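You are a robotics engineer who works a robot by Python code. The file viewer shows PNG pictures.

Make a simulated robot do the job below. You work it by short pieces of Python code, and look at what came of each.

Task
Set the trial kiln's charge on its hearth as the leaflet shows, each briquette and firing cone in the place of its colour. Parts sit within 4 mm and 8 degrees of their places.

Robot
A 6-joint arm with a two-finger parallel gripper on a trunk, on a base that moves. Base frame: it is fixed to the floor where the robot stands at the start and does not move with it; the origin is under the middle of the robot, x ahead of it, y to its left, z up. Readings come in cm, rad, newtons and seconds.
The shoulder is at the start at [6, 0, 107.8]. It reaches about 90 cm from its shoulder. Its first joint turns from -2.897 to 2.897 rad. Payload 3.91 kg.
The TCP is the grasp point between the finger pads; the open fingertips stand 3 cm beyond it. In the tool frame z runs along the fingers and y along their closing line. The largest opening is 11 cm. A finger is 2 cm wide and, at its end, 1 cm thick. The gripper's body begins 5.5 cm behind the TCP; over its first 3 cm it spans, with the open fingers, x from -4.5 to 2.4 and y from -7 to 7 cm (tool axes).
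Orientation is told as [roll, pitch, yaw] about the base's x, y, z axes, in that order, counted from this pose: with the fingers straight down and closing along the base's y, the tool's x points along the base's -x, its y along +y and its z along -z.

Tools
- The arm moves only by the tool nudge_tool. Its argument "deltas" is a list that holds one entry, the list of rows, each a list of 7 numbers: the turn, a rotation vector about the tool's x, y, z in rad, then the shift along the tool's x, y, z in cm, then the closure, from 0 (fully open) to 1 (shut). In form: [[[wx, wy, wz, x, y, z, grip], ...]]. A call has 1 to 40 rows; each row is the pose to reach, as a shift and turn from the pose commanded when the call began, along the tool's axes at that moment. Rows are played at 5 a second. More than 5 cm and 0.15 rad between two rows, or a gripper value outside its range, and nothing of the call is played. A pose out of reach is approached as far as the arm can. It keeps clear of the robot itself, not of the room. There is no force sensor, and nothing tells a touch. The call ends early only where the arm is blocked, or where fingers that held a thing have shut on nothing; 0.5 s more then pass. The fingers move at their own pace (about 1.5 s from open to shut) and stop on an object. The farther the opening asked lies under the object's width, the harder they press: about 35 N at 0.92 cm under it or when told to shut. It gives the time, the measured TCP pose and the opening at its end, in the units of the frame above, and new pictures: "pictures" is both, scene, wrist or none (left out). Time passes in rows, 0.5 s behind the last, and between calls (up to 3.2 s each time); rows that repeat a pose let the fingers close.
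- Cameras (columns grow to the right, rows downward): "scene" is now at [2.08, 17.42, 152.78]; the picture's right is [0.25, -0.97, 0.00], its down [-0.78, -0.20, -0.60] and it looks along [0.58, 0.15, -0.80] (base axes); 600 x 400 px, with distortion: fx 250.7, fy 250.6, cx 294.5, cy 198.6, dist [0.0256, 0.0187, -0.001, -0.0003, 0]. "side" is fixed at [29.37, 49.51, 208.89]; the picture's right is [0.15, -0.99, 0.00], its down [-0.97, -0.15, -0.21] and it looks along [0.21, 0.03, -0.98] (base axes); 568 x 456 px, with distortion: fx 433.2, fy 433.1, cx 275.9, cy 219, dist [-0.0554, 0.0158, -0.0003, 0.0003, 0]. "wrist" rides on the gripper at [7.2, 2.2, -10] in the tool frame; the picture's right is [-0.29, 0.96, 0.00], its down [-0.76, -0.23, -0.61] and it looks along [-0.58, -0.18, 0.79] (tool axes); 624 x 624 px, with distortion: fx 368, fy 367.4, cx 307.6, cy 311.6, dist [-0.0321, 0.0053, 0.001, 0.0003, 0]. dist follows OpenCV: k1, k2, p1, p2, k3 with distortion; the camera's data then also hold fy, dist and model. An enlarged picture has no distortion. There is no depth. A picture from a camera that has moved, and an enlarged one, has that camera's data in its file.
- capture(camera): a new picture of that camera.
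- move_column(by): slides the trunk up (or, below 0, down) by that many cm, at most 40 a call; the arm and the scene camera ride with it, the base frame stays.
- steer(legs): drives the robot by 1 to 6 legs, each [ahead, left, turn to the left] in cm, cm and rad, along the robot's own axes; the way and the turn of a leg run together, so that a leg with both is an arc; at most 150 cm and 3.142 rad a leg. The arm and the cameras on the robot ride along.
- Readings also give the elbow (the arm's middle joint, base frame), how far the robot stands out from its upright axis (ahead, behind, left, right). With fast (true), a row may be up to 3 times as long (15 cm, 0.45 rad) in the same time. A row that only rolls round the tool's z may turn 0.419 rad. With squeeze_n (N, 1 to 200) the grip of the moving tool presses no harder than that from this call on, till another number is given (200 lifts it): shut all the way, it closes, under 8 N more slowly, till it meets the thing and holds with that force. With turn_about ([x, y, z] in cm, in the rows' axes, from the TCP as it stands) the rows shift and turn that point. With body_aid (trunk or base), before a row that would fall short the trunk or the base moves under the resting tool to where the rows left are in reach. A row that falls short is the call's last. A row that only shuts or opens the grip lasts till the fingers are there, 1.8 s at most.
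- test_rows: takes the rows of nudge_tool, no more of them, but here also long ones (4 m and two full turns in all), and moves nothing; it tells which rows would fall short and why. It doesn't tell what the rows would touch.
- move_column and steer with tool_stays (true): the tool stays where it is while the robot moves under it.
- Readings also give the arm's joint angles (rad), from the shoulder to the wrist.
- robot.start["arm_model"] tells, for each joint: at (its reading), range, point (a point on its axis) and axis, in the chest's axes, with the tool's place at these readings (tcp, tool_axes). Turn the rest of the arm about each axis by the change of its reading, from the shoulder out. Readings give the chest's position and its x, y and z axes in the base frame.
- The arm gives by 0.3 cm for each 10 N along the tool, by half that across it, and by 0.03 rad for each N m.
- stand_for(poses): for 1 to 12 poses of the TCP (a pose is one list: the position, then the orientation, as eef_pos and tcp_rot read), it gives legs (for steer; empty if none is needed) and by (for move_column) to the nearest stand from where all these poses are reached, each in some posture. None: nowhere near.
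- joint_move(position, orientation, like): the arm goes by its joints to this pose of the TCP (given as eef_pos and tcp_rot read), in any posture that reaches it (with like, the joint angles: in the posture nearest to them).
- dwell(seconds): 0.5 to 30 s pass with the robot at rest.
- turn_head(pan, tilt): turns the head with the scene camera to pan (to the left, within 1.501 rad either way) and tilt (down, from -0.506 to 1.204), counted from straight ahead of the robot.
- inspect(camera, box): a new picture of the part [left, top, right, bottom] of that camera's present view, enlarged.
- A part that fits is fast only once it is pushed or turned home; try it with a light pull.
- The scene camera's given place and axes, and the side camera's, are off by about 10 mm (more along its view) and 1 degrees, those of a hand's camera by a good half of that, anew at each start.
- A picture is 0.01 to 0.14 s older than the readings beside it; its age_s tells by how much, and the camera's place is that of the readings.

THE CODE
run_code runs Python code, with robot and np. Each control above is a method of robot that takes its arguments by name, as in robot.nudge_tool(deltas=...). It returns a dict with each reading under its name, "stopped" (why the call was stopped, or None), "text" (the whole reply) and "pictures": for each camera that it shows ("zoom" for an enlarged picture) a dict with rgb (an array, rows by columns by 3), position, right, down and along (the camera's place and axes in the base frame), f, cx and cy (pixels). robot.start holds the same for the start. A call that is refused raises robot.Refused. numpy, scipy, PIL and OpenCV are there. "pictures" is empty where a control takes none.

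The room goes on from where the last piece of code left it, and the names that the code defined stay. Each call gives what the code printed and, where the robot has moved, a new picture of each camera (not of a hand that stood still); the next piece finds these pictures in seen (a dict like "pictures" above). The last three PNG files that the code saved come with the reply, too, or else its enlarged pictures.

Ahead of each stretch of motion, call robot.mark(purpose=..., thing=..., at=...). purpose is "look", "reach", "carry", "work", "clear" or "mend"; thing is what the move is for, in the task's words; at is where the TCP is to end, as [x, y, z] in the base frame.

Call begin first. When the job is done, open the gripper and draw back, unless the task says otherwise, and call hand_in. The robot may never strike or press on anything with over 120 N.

Request:
begin()

```text
The code runs in /workdir/runs/start0.
time_s: 0.0
eef_pos: [45.08, -11.52, 107.12]
tcp_rot: [0.001, 0.0, 0.0]
opening: 11.0
joint angles: [0.291, 0.374, 0.0, 1.573, 0.0, 1.196, -0.291]
elbow: [16.13, -3.26, 142.8]
trunk travel left (down, up): [-51.8, 7.2]
robot x, y, heading: [-0.04, 0.03, 0.004]
stands out: [49.9, 29.6, 29.6, 29.6]
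chest position: [0.12, -0.0, 107.79]
chest axes: [[1.0, 0.0, -0.0005], [0.0, 1.0, -0.0002], [0.0005, 0.0002, 1.0]]
head pan, tilt: [0.257, 0.932]
at 0 s; pictures: scene, wrist, side
```

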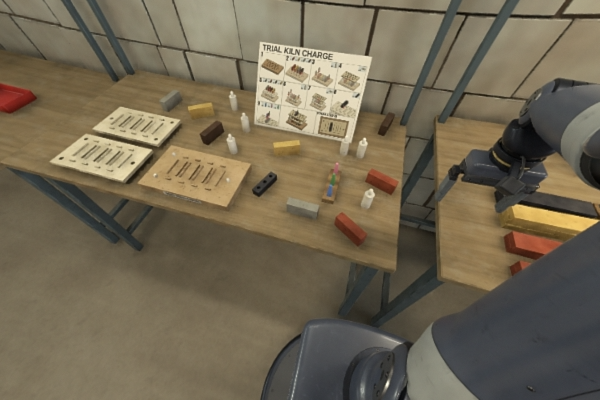

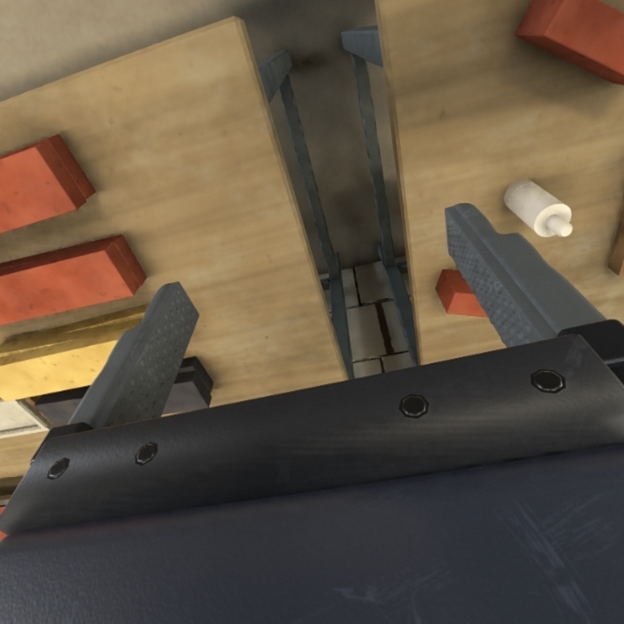

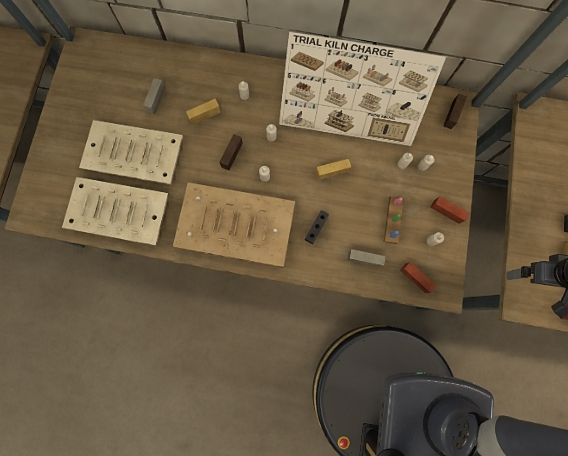

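```python
import cv2
from PIL import Image
def sv(p,name): Image.fromarray(p['rgb']).save(name)
print(robot.start.keys())
r=robot.inspect(camera='side',box=[272,22,452,152]); print(r['text']); sv(r['pictures']['zoom'],'a.png'); print(r['pictures']['zoom']['rgb'].shape)
r=robot.inspect(camera='scene',box=[248,36,378,146]); sv(r['pictures']['zoom'],'b.png')
print(robot.start['arm_model'])
```

```text
dict_keys(['stopped', 'text', 'time_s', 'eef_pos', 'tcp_rot', 'opening', 'joint angles', 'elbow', 'trunk travel left (down, up)', 'robot x, y, heading', 'stands out', 'chest position', 'chest axes', 'head pan, tilt', 'pictures', 'arm_model'])
3.10 times; it has an f, cx and cy of its own
(453, 568, 3)
{'at': [0.29112, 0.37402, 0.0, 1.57219, -0.00017, 1.19538, -0.29112], 'range': [[-2.86234, 2.86234], [-1.46608, 2.05949], [0.0, 0.0], [0.03491, 2.6529], [-2.86234, 2.86234], [-2.00713, 2.00713], [-3.00197, 3.00197]], 'point': [[5.95, -0.02, -16.54], [5.94, -0.02, 0.02], [9.76, -1.17, 10.19], [15.99, -3.05, 35.0], [24.52, -5.6, 28.27], [44.89, -11.7, 19.91], [44.89, -11.7, 12.91]], 'axis': [[0.0005, 0.0002, -1.0], [0.287, 0.9579, 0.0004], [0.0, 0.0, 0.0], [0.287, 0.9579, 0.0004], [0.8914, -0.2669, -0.3663], [0.287, 0.9579, 0.0003], [0.0005, 0.0001, -1.0]], 'slides': [False, False, False, False, False, False, False], 'tcp': [44.9, -11.7, -0.59], 'tool_axes': [[-1.0, 0.0, -0.0005], [0.0, 1.0, 0.0001], [0.0005, 0.0001, -1.0]]}
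at 0 s; pictures: a.png, b.png
```

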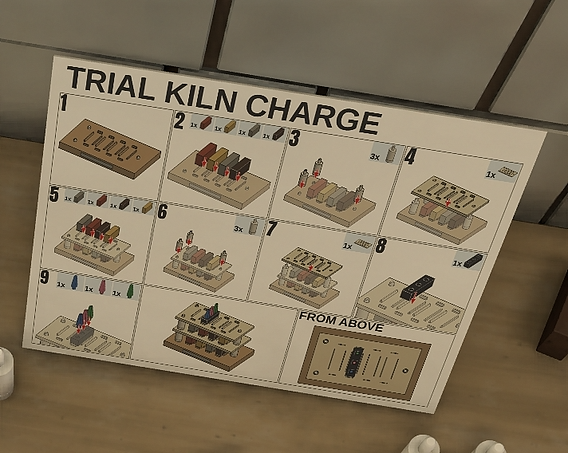

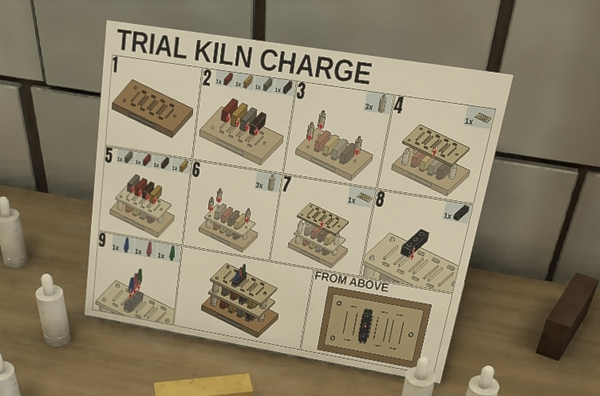

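```python
def zoom(cam,box):
    return robot.inspect(camera=cam,box=[float(b) for b in box])['pictures']['zoom']
def zc(cam,c,w):
    h=w*({'scene':400/600,'side':456/568,'wrist':1}[cam])
    return zoom(cam,[c[0]-w/2,c[1]-h/2,c[0]+w/2,c[1]+h/2])
def grid(ims,nc):
    H=max(i.shape[0] for i in ims);W=max(i.shape[1] for i in ims)
    nr=(len(ims)+nc-1)//nc
    o=np.zeros((nr*H,nc*W,3),np.uint8)
    for k,i in enumerate(ims):
        o[k//nc*H:k//nc*H+i.shape[0],k%nc*W:k%nc*W+i.shape[1]]=i
    return o
def svi(a,n): Image.fromarray(a).save(n)
cs=[(307,59),(343,66),(378,72),(414,77),(302,88),(337,93),(371,99),(405,105),(297,114),(337,120),(388,130)]
ims=[zc('side',c,52)['rgb'] for c in cs]
svi(grid(ims[:4],2),'a.png');svi(grid(ims[4:8],2),'b.png');svi(grid(ims[8:],2),'c.png')
```

```text
at 0 s; pictures: a.png, b.png, c.png
```

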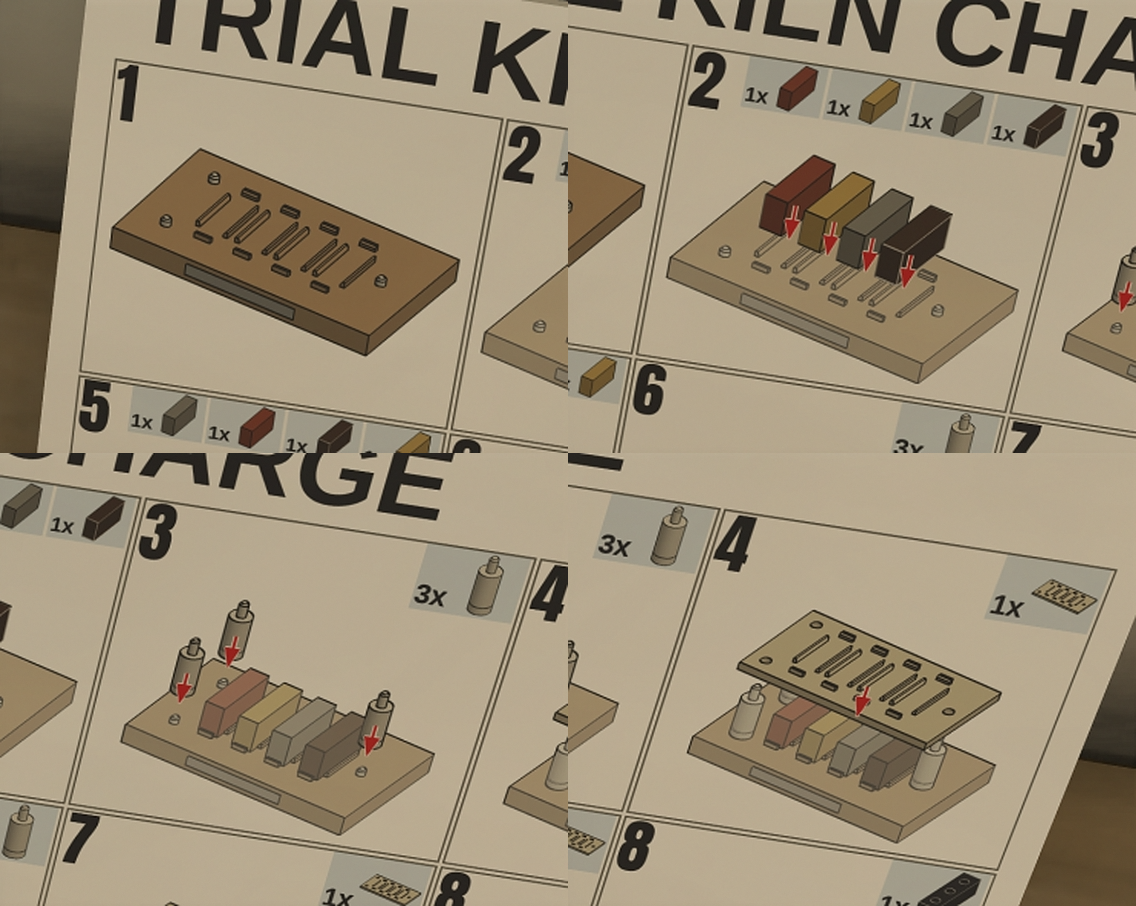

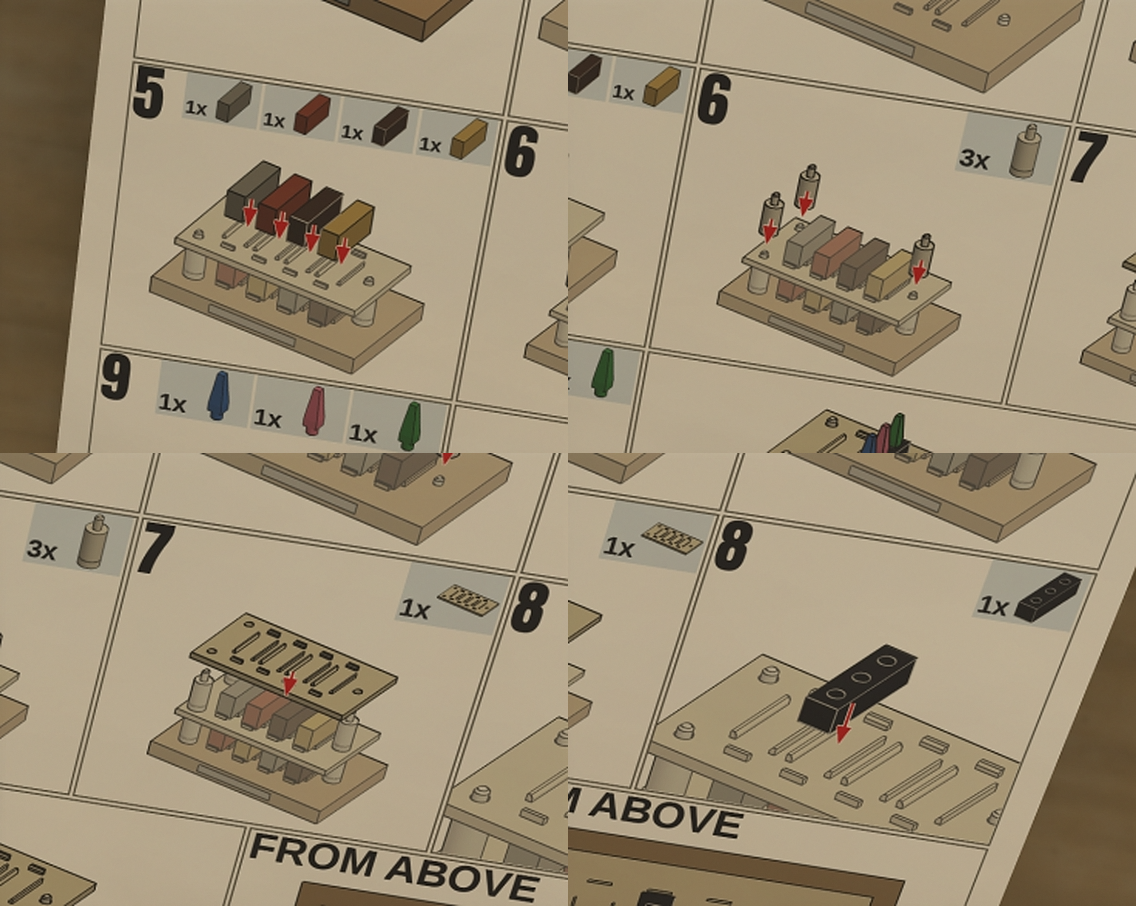

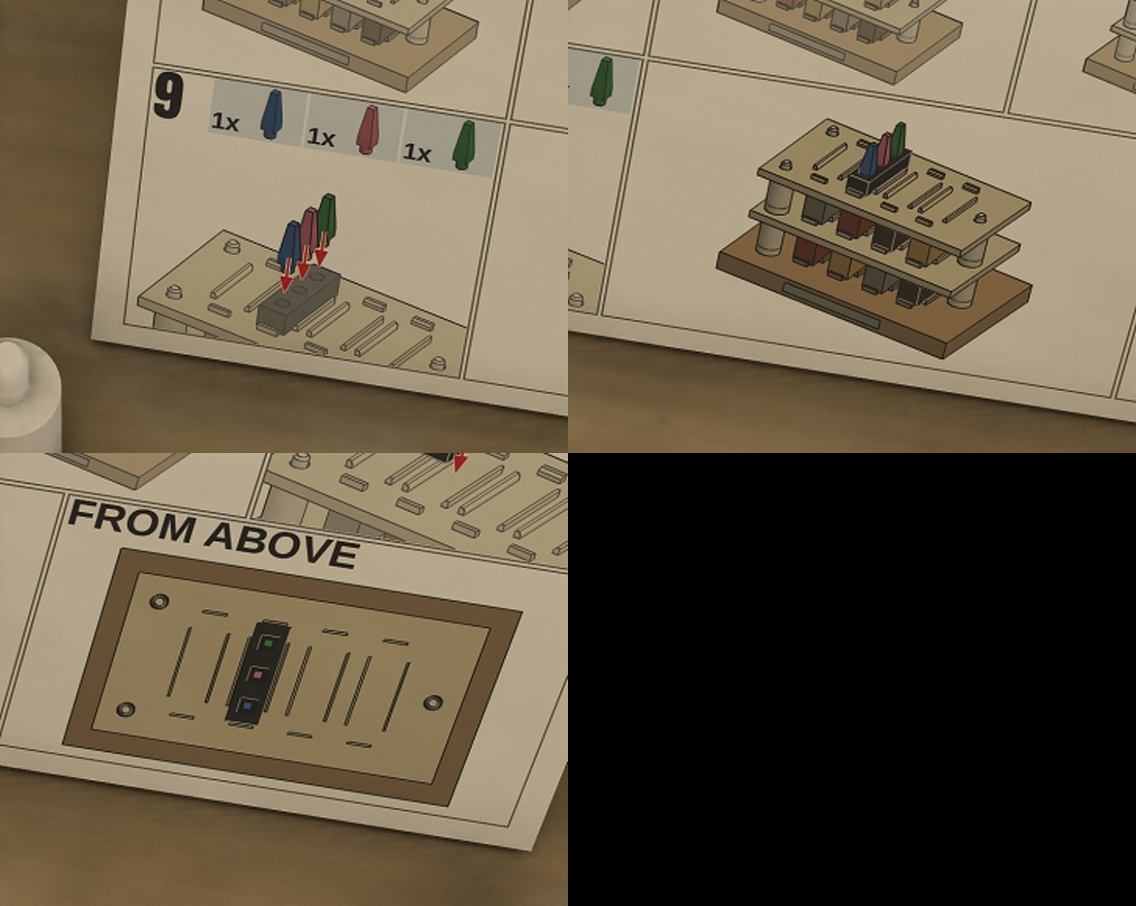

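```python
Z={}
Z['s_h']=zc('side',(235,222),140);Z['s_sh']=zc('side',(125,180),165);Z['s_r']=zc('side',(395,240),170);Z['s_l']=zc('side',(215,130),160)
svi(grid([Z[k]['rgb'] for k in ['s_h','s_sh','s_r','s_l']],2),'a.png')
Z['c_h']=zc('scene',(195,176),130);Z['c_sh']=zc('scene',(116,143),140);Z['c_r']=zc('scene',(335,198),160);Z['c_l']=zc('scene',(210,122),130)
svi(grid([Z[k]['rgb'] for k in ['c_h','c_sh','c_r','c_l']],2),'b.png')
print({k:v for k,v in Z['s_h'].items() if k!='rgb'})
print({k:v for k,v in Z['c_h'].items() if k!='rgb'})
print({k:v for k,v in robot.start['pictures']['wrist'].items() if k!='rgb'})
```

```text
{'position': array([ 29.37,  49.51, 208.89]), 'right': array([ 0.1514, -0.9885,  0.    ]), 'down': array([-0.9657, -0.1479, -0.2136]), 'along': array([ 0.2112,  0.0323, -0.9769]), 'f': 1737.3, 'cx': 449.0, 'cy': 214.3, 'age_s': 0.058}
{'position': array([  2.08,  17.42, 152.78]), 'right': array([ 2.539e-01, -9.672e-01,  1.000e-04]), 'down': array([-0.7772, -0.2041, -0.5952]), 'along': array([ 0.5757,  0.1511, -0.8036]), 'f': 1148.5, 'cx': 750.0, 'cy': 300.9, 'age_s': 0.042}
{'position': array([ 37.93,  -9.5 , 117.07]), 'right': array([2.911e-01, 9.567e-01, 4.000e-04]), 'down': array([ 0.7595, -0.2313,  0.608 ]), 'along': array([ 0.5818, -0.1766, -0.7939]), 'f': 368.0, 'cx': 307.6, 'cy': 311.6, 'fy': 367.4, 'dist': array([-0.0321,  0.0053,  0.001 ,  0.0003,  0.    ]), 'model': 'radial', 'age_s': 0.03}
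at 0 s; pictures: a.png, b.png
```

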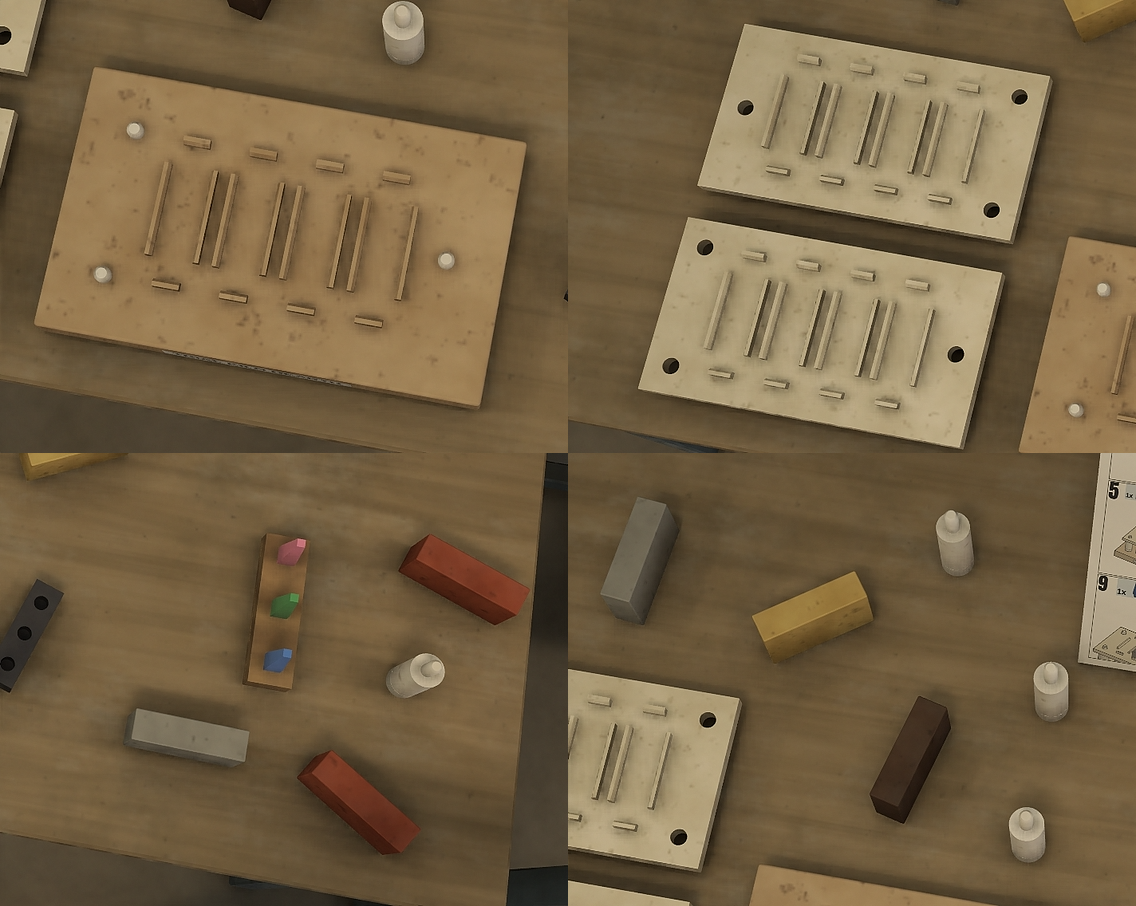

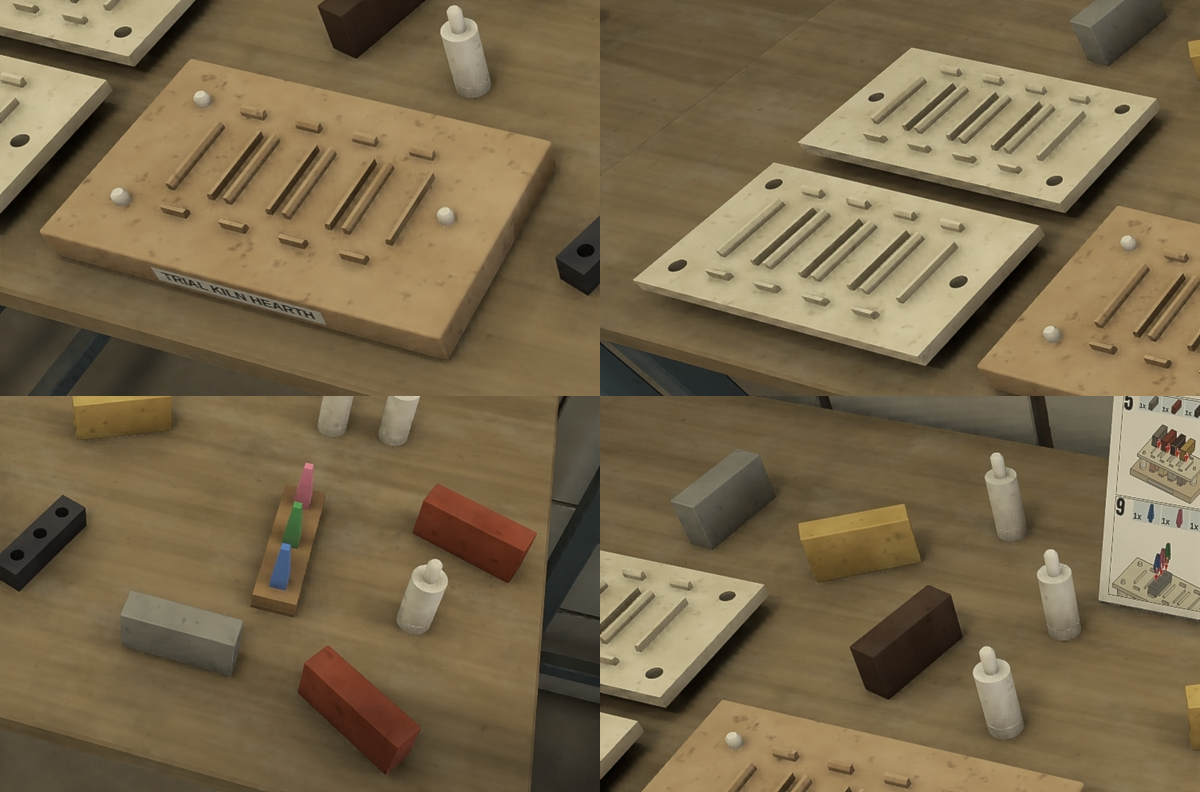

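```python
from scipy.spatial.transform import Rotation as Rot
from scipy.optimize import least_squares
np.set_printoptions(precision=3,suppress=True,linewidth=150)
def camR(p):
    R=np.array([p['right'],p['down'],p['along']],float).T
    U,S,Vt=np.linalg.svd(R); return U@Vt
def nrm(p,uv):
    uv=np.atleast_2d(np.array(uv,float))
    fy=p.get('fy',p['f'])
    if 'dist' in p and p['dist'] is not None:
        K=np.array([[p['f'],0,p['cx']],[0,fy,p['cy']],[0,0,1]])
        n=cv2.undistortPoints(uv.reshape(-1,1,2),K,np.array(p['dist'],float)).reshape(-1,2)
    else:
        n=np.c_[(uv[:,0]-p['cx'])/p['f'],(uv[:,1]-p['cy'])/fy]
    return n
def ray0(p,uv):
    n=nrm(p,uv)[0]; d=camR(p)@np.array([n[0],n[1],1]); return np.array(p['position'],float),d/np.linalg.norm(d)
def tri(rays):
    A=np.zeros((3,3));b=np.zeros(3)
    for o,d in rays:
        M=np.eye(3)-np.outer(d,d);A+=M;b+=M@o
    x=np.linalg.solve(A,b)
    return x,[np.linalg.norm(np.cross(x-o,d)) for o,d in rays]
pairs={'h_bl':('s_h',(95,68),'c_h',(190,59)),'h_br':('s_h',(526,142),'c_h',(550,141)),'h_fr':('s_h',(480,405),'c_h',(443,342)),'h_fl':('s_h',(35,324),'c_h',(40,232)),
'pegBL':('s_h',(135,129),'c_h',(202,97)),'pegFL':('s_h',(102,273),'c_h',(120,194)),'pegR':('s_h',(446,259),'c_h',(446,214)),
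'A_bl':('s_sh',(688-568,217),'c_sh',(774-600,163)),'A_br':('s_sh',(1003-568,273),'c_sh',(1042-600,227)),'A_fr':('s_sh',(962-568,446),'c_sh',(921-600,358)),'A_fl':('s_sh',(639-568,388),'c_sh',(634-600,282)),
'B_bl':('s_sh',(745-568,24),'c_sh',(911-600,47)),'B_br':('s_sh',(1051-568,75),'c_sh',(1158-600,99)),'B_fr':('s_sh',(1012-568,240),'c_sh',(1063-600,205)),'B_fl':('s_sh',(698-568,185),'c_sh',(799-600,143)),
'g1':('s_r',(136,709-453),'c_r',(129,591-396)),'g2':('s_r',(249,731-453),'c_r',(242,619-396)),'g3':('s_r',(245,762-453),'c_r',(235,645-396)),'g4':('s_r',(130,740-453),'c_r',(120,616-396)),
'post':('s_r',(433,665-453),'c_r',(435,562-396)),'pink':('s_r',(301,543-453),'c_r',(308,466-396)),'blue':('s_r',(287,653-453),'c_r',(286,547-396)),
}
P0={}
for k,(a,ua,b,ub) in pairs.items():
    x,e=tri([ray0(Z[a],ua),ray0(Z[b],ub)]);P0[k]=x;print(k,x,np.round(e,2))
```

```text
h_bl [61.985 81.161 87.387] [0.7 0.7]
h_br [61.763 49.265 86.012] [0.56 0.56]
h_fr [42.117 49.897 85.069] [0.83 0.83]
h_fl [42.589 81.826 87.215] [0.97 0.97]
pegBL [57.768 77.314 87.86 ] [0.73 0.73]
pegFL [46.912 77.676 87.86 ] [0.87 0.87]
pegR [52.025 53.767 86.701] [0.69 0.69]
A_bl [ 58.484 114.081  88.141] [0.76 0.76]
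A_br [57.97  86.283 87.206] [0.71 0.71]
A_fr [42.28  86.724 87.227] [1.01 1.01]
A_fl [ 42.913 114.553  87.988] [0.98 0.98]
B_bl [ 76.942 113.337  88.385] [0.56 0.56]
B_br [76.735 85.643 87.402] [0.53 0.53]
B_fr [61.027 86.135 87.174] [0.72 0.72]
B_fl [ 61.507 113.952  88.106] [0.72 0.72]
g1 [49.983 31.462 86.497] [0.56 0.56]
g2 [49.787 21.306 85.948] [0.37 0.37]
g3 [47.061 21.354 85.794] [0.38 0.38]
g4 [47.276 31.584 86.271] [0.51 0.51]
post [57.584  6.452 88.958] [0.18 0.18]
pink [66.616 18.818 88.827] [0.06 0.06]
blue [56.758 19.074 88.253] [0.16 0.16]
at 0 s; pictures: none, as the robot has not moved
```

```python
ims=[zc('scene',(190,170),40)['rgb'],zc('scene',(105,158),40)['rgb'],zc('scene',(135,170),50)['rgb'],zc('scene',(165,135),50)['rgb']]
svi(grid(ims,2),'a.png')
ims=[zc('side',(228,220),40)['rgb'],zc('side',(115,210),40)['rgb'],zc('side',(165,190),50)['rgb'],zc('side',(396,218),60)['rgb']]
svi(grid(ims,2),'b.png')
ims=[zc('side',(400,370),220)['rgb'],zc('side',(430,135),110)['rgb'],zc('scene',(340,300),280)['rgb'],zc('scene',(100,200),200)['rgb']]
svi(grid(ims,2),'c.png')
```

```text
Traceback (most recent call last):
  File "code5", line 5, in <module>
    ims=[zc('side',(400,370),220)['rgb'],zc('side',(430,135),110)['rgb'],zc('scene',(340,300),280)['rgb'],zc('scene',(100,200),200)['rgb']]
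         ~~^^^^^^^^^^^^^^^^^^^^^^
  File "code2", line 5, in zc
    return zoom(cam,[c[0]-w/2,c[1]-h/2,c[0]+w/2,c[1]+h/2])
  File "code2", line 2, in zoom
    return robot.inspect(camera=cam,box=[float(b) for b in box])['pictures']['zoom']
           ~~~~~~~~~~~~~^^^^^^^^^^^^^^^^^^^^^^^^^^^^^^^^^^^^^^^^
Refused: 458.3098591549296 is not a number from 0 to 456
at 0 s; pictures: a.png, b.png
```

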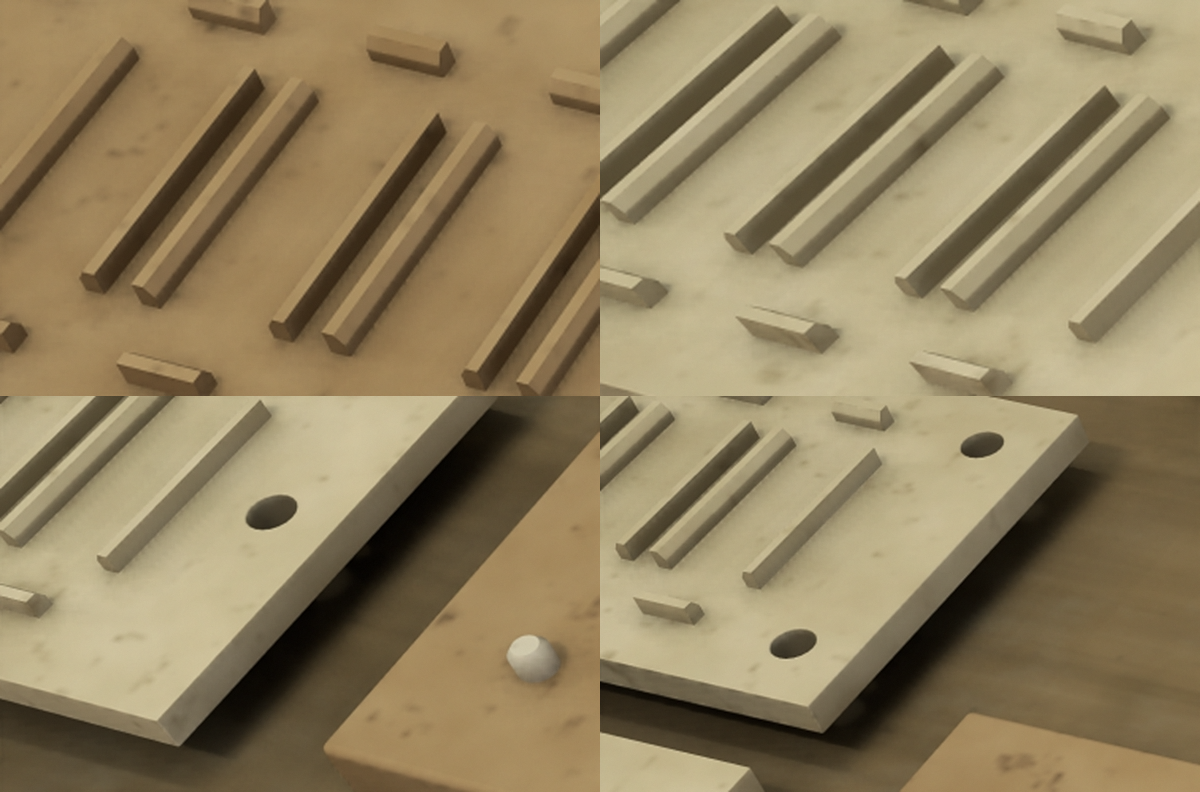

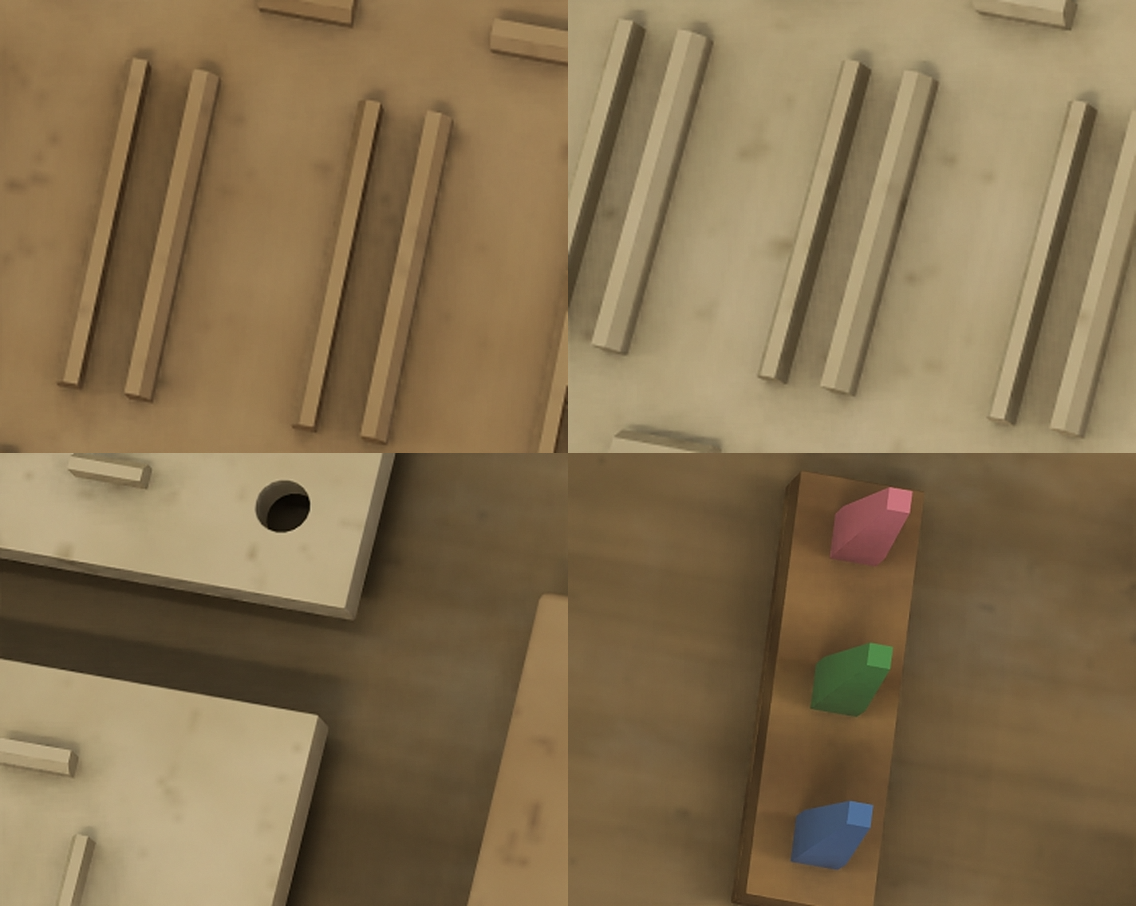

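```python
SZ={'scene':(600,400),'side':(568,456),'wrist':(624,624)}
def zc(cam,c,w):
    W,H=SZ[cam];h=w*H/W
    x=min(max(c[0]-w/2,0),W-w);y=min(max(c[1]-h/2,0),H-h-1e-6)
    return zoom(cam,[x,y,x+w,y+h])
def gam(a,g=0.5): return (255*(a/255.)**g).astype(np.uint8)
ims=[zc('side',(400,370),220)['rgb'],zc('side',(430,135),110)['rgb'],zc('scene',(340,300),280)['rgb'],zc('scene',(100,200),200)['rgb']]
svi(grid(ims,2),'c.png')
ims=[zc('scene',(137,168),40)['rgb'],zc('scene',(168,135),40)['rgb'],zc('scene',(70,165),50)['rgb'],zc('scene',(105,130),40)['rgb']]
svi(gam(grid(ims,2),0.45),'a.png')
ims=[zc('scene',(333,182),70)['rgb'],zc('scene',(368,198),45)['rgb'],zc('scene',(265,183),45)['rgb'],zc('scene',(370,135),80)['rgb']]
svi(gam(grid(ims,2),0.8),'b.png')
```

```text
at 0 s; pictures: c.png, a.png, b.png
```

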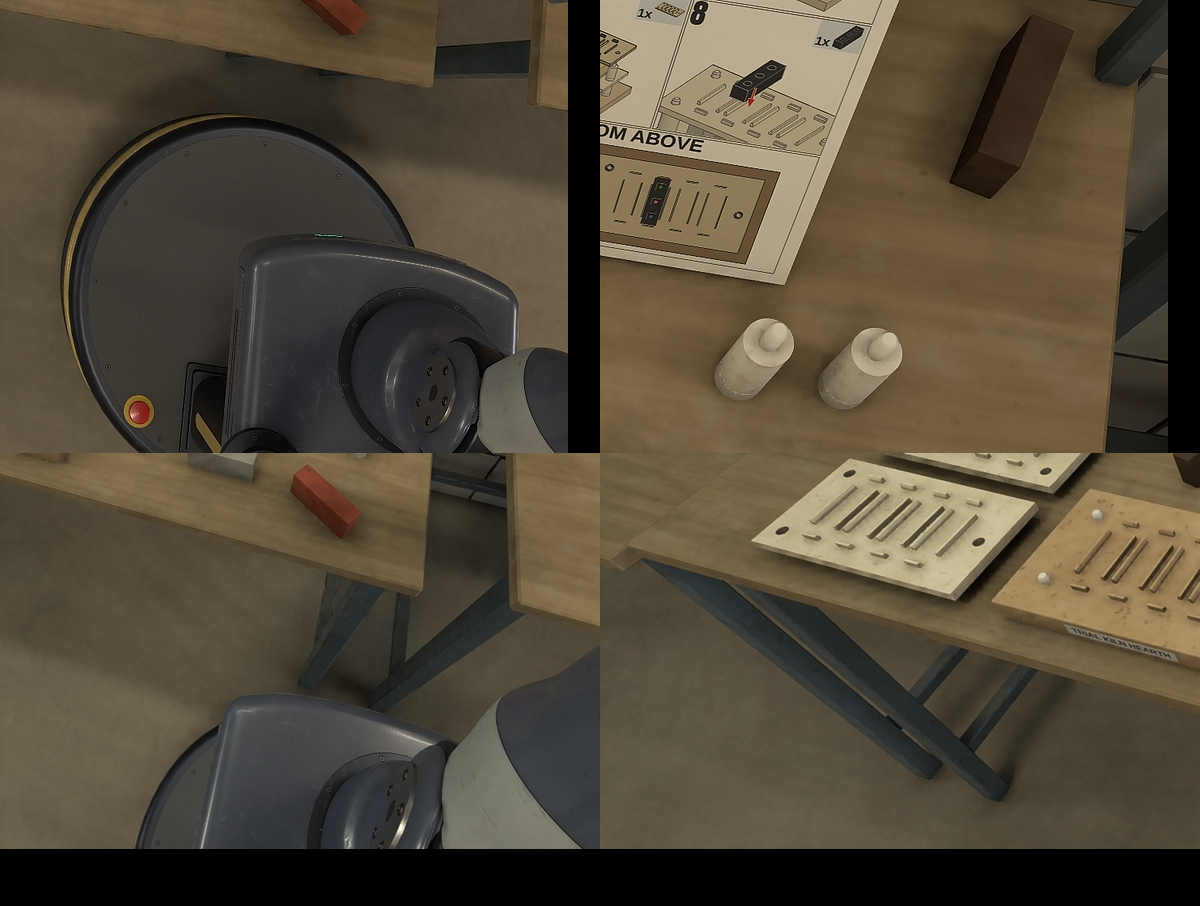

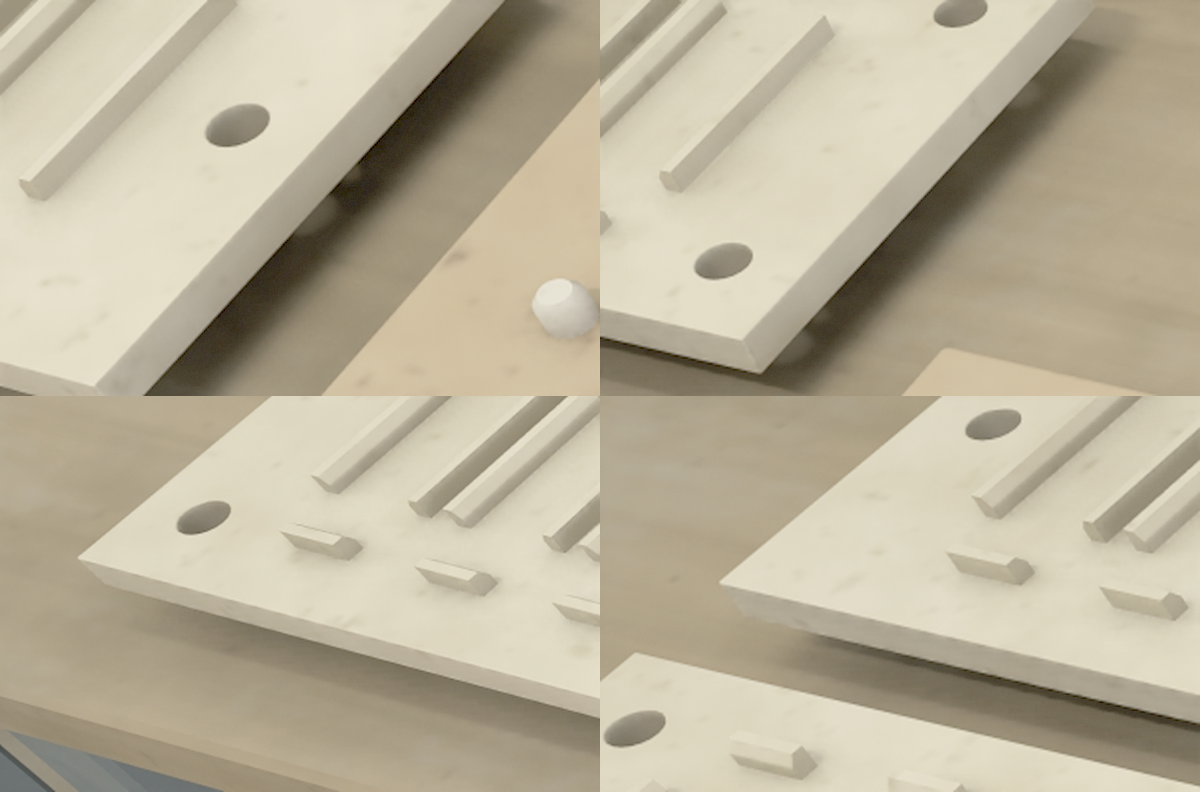

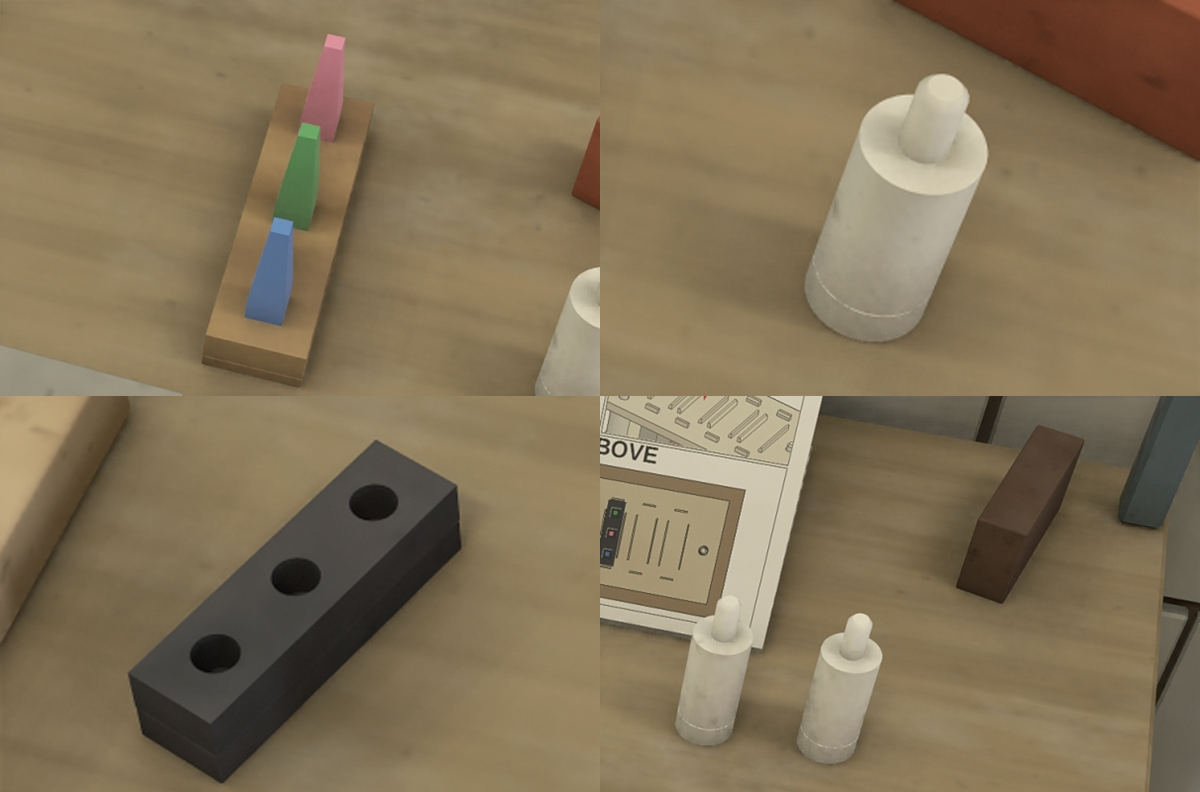

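```python
Z['s_g']=zc('side',(535,275),66);Z['c_g']=zc('scene',(495,175),130)
Z['c_g1']=zc('scene',(450,185),60);Z['c_g2']=zc('scene',(505,200),60)
svi(gam(grid([Z[k]['rgb'] for k in ['s_g','c_g','c_g1','c_g2']],2),0.7),'a.png')
Z['w_l']=zc('wrist',(140,355),170);Z['w_r']=zc('wrist',(520,275),170);Z['w_a']=zc('wrist',(500,130),248);Z['w_b']=zc('wrist',(130,140),260)
svi(gam(grid([Z[k]['rgb'] for k in ['w_l','w_r','w_a','w_b']],2),0.8),'b.png')
def onz0(p,uv,z):
    o,d=ray0(p,uv);return o+d*(z-o[2])/d[2]
S0=robot.start['pictures']
print('chest front',[onz0(S0['side'],uv,91) for uv in [(386,378),(420,373),(490,392)]])
print(tri([ray0(S0['side'],(387,379)),ray0(S0['scene'],(308,322))]))
print('table',[onz0(S0['side'],uv,83) for uv in [(462,313),(3,232),(70,27),(482,92)]])
print('legs',[onz0(S0['scene'],uv,0) for uv in [(342,316),(137,250)]])
print('leaflet',[tri([ray0(S0['side'],a),ray0(S0['scene'],b)])[0] for a,b in [((279,125),(253,124)),((413,149),(351,143)),((289,31),(259,41)),((446,56),(372,58))]])
```

```text
chest front [array([17.275, 18.653, 91.   ]), array([19.789,  9.925, 91.   ]), array([17.584, -8.836, 91.   ])]
(array([15.809, 16.864, 83.279]), [np.float64(0.6938622499112408), np.float64(0.6938622499112348)])
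table [array([37.333, -3.358, 83.   ]), array([ 40.128, 134.469,  83.   ]), array([111.601, 132.397,  83.   ]), array([108.206,  -5.812,  83.   ])]
legs [array([39.063, -0.406,  0.   ]), array([ 45.214, 134.574,   0.   ])]
leaflet [array([85.543, 57.505, 84.555]), array([84.627, 15.23 , 83.856]), array([100.132,  56.96 , 111.056]), array([100.864,  15.034, 109.25 ])]
at 0 s; pictures: a.png, b.png
```

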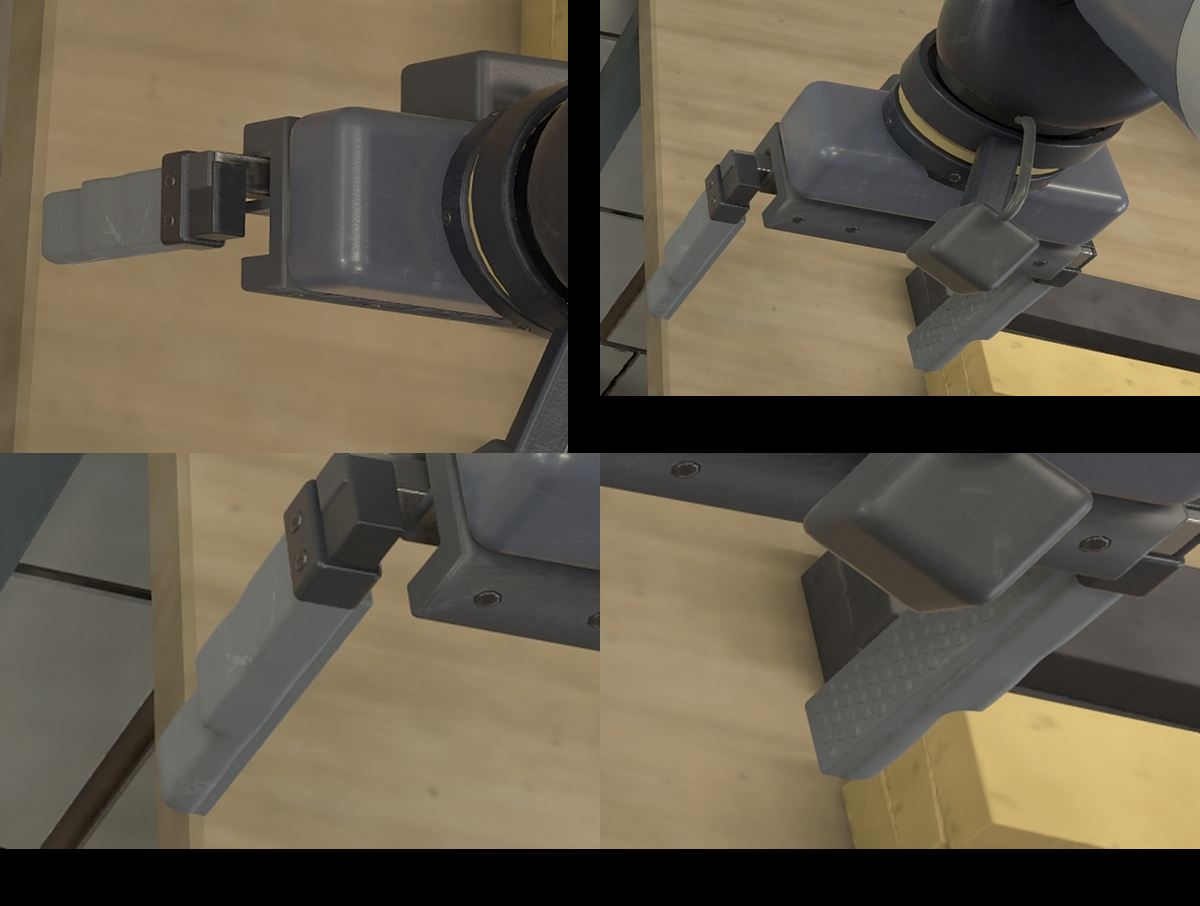

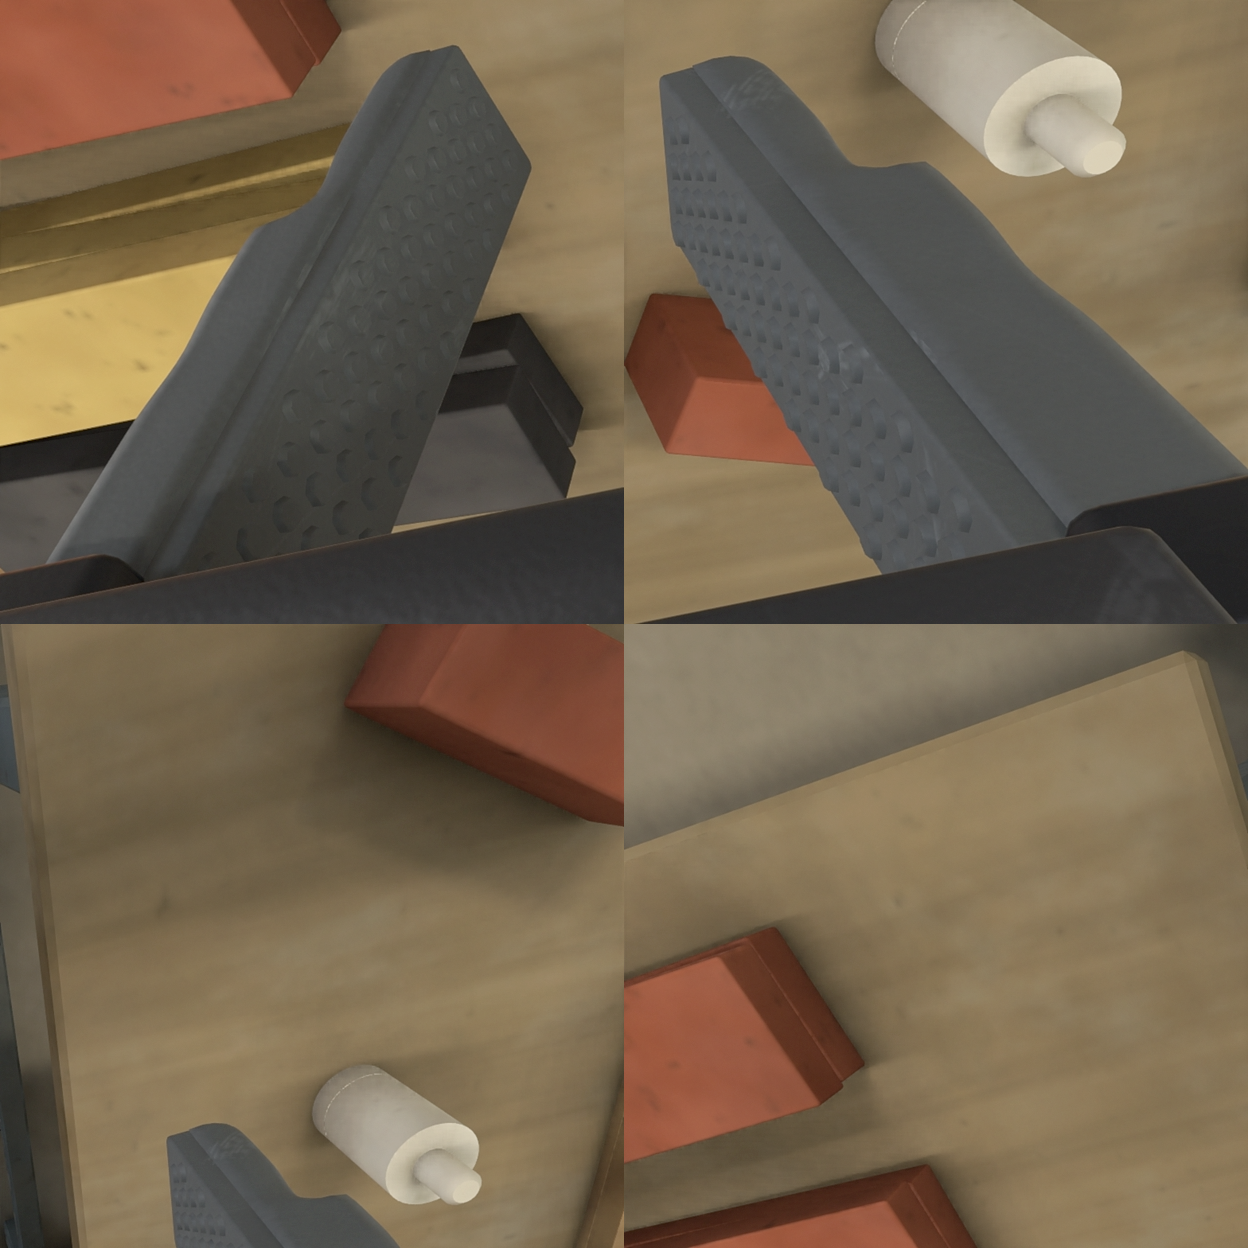

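```python
PX={'G1':((155,95),(171,100)),'Y1':((203,111),(201,110)),'B1':((231,152),(211,132)),'Y2':((334,168),(286,147)),'G2':((367,257),(302,208)),'R1':((418,277),(351,229)),'R2':((450,209),(382,181)),'B2':((455,111),(386,124)),
'K':((317,226),(264,184)),'rack':((396,219),(333,183)),'P1':((244,90),(233,101)),'P2':((271,132),(245,123)),'P3':((265,173),(232,144)),'P4':((405,160),(344,146)),'P5':((427,162),(362,148)),'P6':((436,239),(368,199))}
for k,(a,b) in PX.items():
    Z['s_'+k]=zc('side',a,64 if k[0]!='P' else 44);Z['c_'+k]=zc('scene',b,66 if k[0]!='P' else 46)
for k,p in Z.items(): p['cam']={'s':'side','c':'scene','w':'wrist'}[k[0]];p['stop']=0
ks=['G1','Y1','B1','Y2','G2','R1','R2','B2']
def crop(a,w=400,h=396):
    H,W=a.shape[:2];return a[(H-h)//2:(H-h)//2+h,(W-w)//2:(W-w)//2+w]
svi(gam(grid([Z['s_'+k]['rgb'] for k in ks[:4]],2),0.8),'a.png')
svi(gam(grid([Z['s_'+k]['rgb'] for k in ks[4:]],2),0.8),'b.png')
svi(gam(grid([Z['c_'+k]['rgb'] for k in ['G1','R1','R2','B2','P6']]+[Z['s_P6']['rgb'][:396]],2),0.8),'c.png')
print([Z['c_'+k]['rgb'].shape for k in ks],[Z['s_'+k]['rgb'].shape for k in ks])
```

```text
[(396, 600, 3), (396, 600, 3), (396, 600, 3), (396, 600, 3), (396, 600, 3), (396, 600, 3), (396, 600, 3), (396, 600, 3)] [(453, 568, 3), (453, 568, 3), (453, 568, 3), (453, 568, 3), (453, 568, 3), (453, 568, 3), (453, 568, 3), (453, 568, 3)]
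at 0 s; pictures: a.png, b.png, c.png
```

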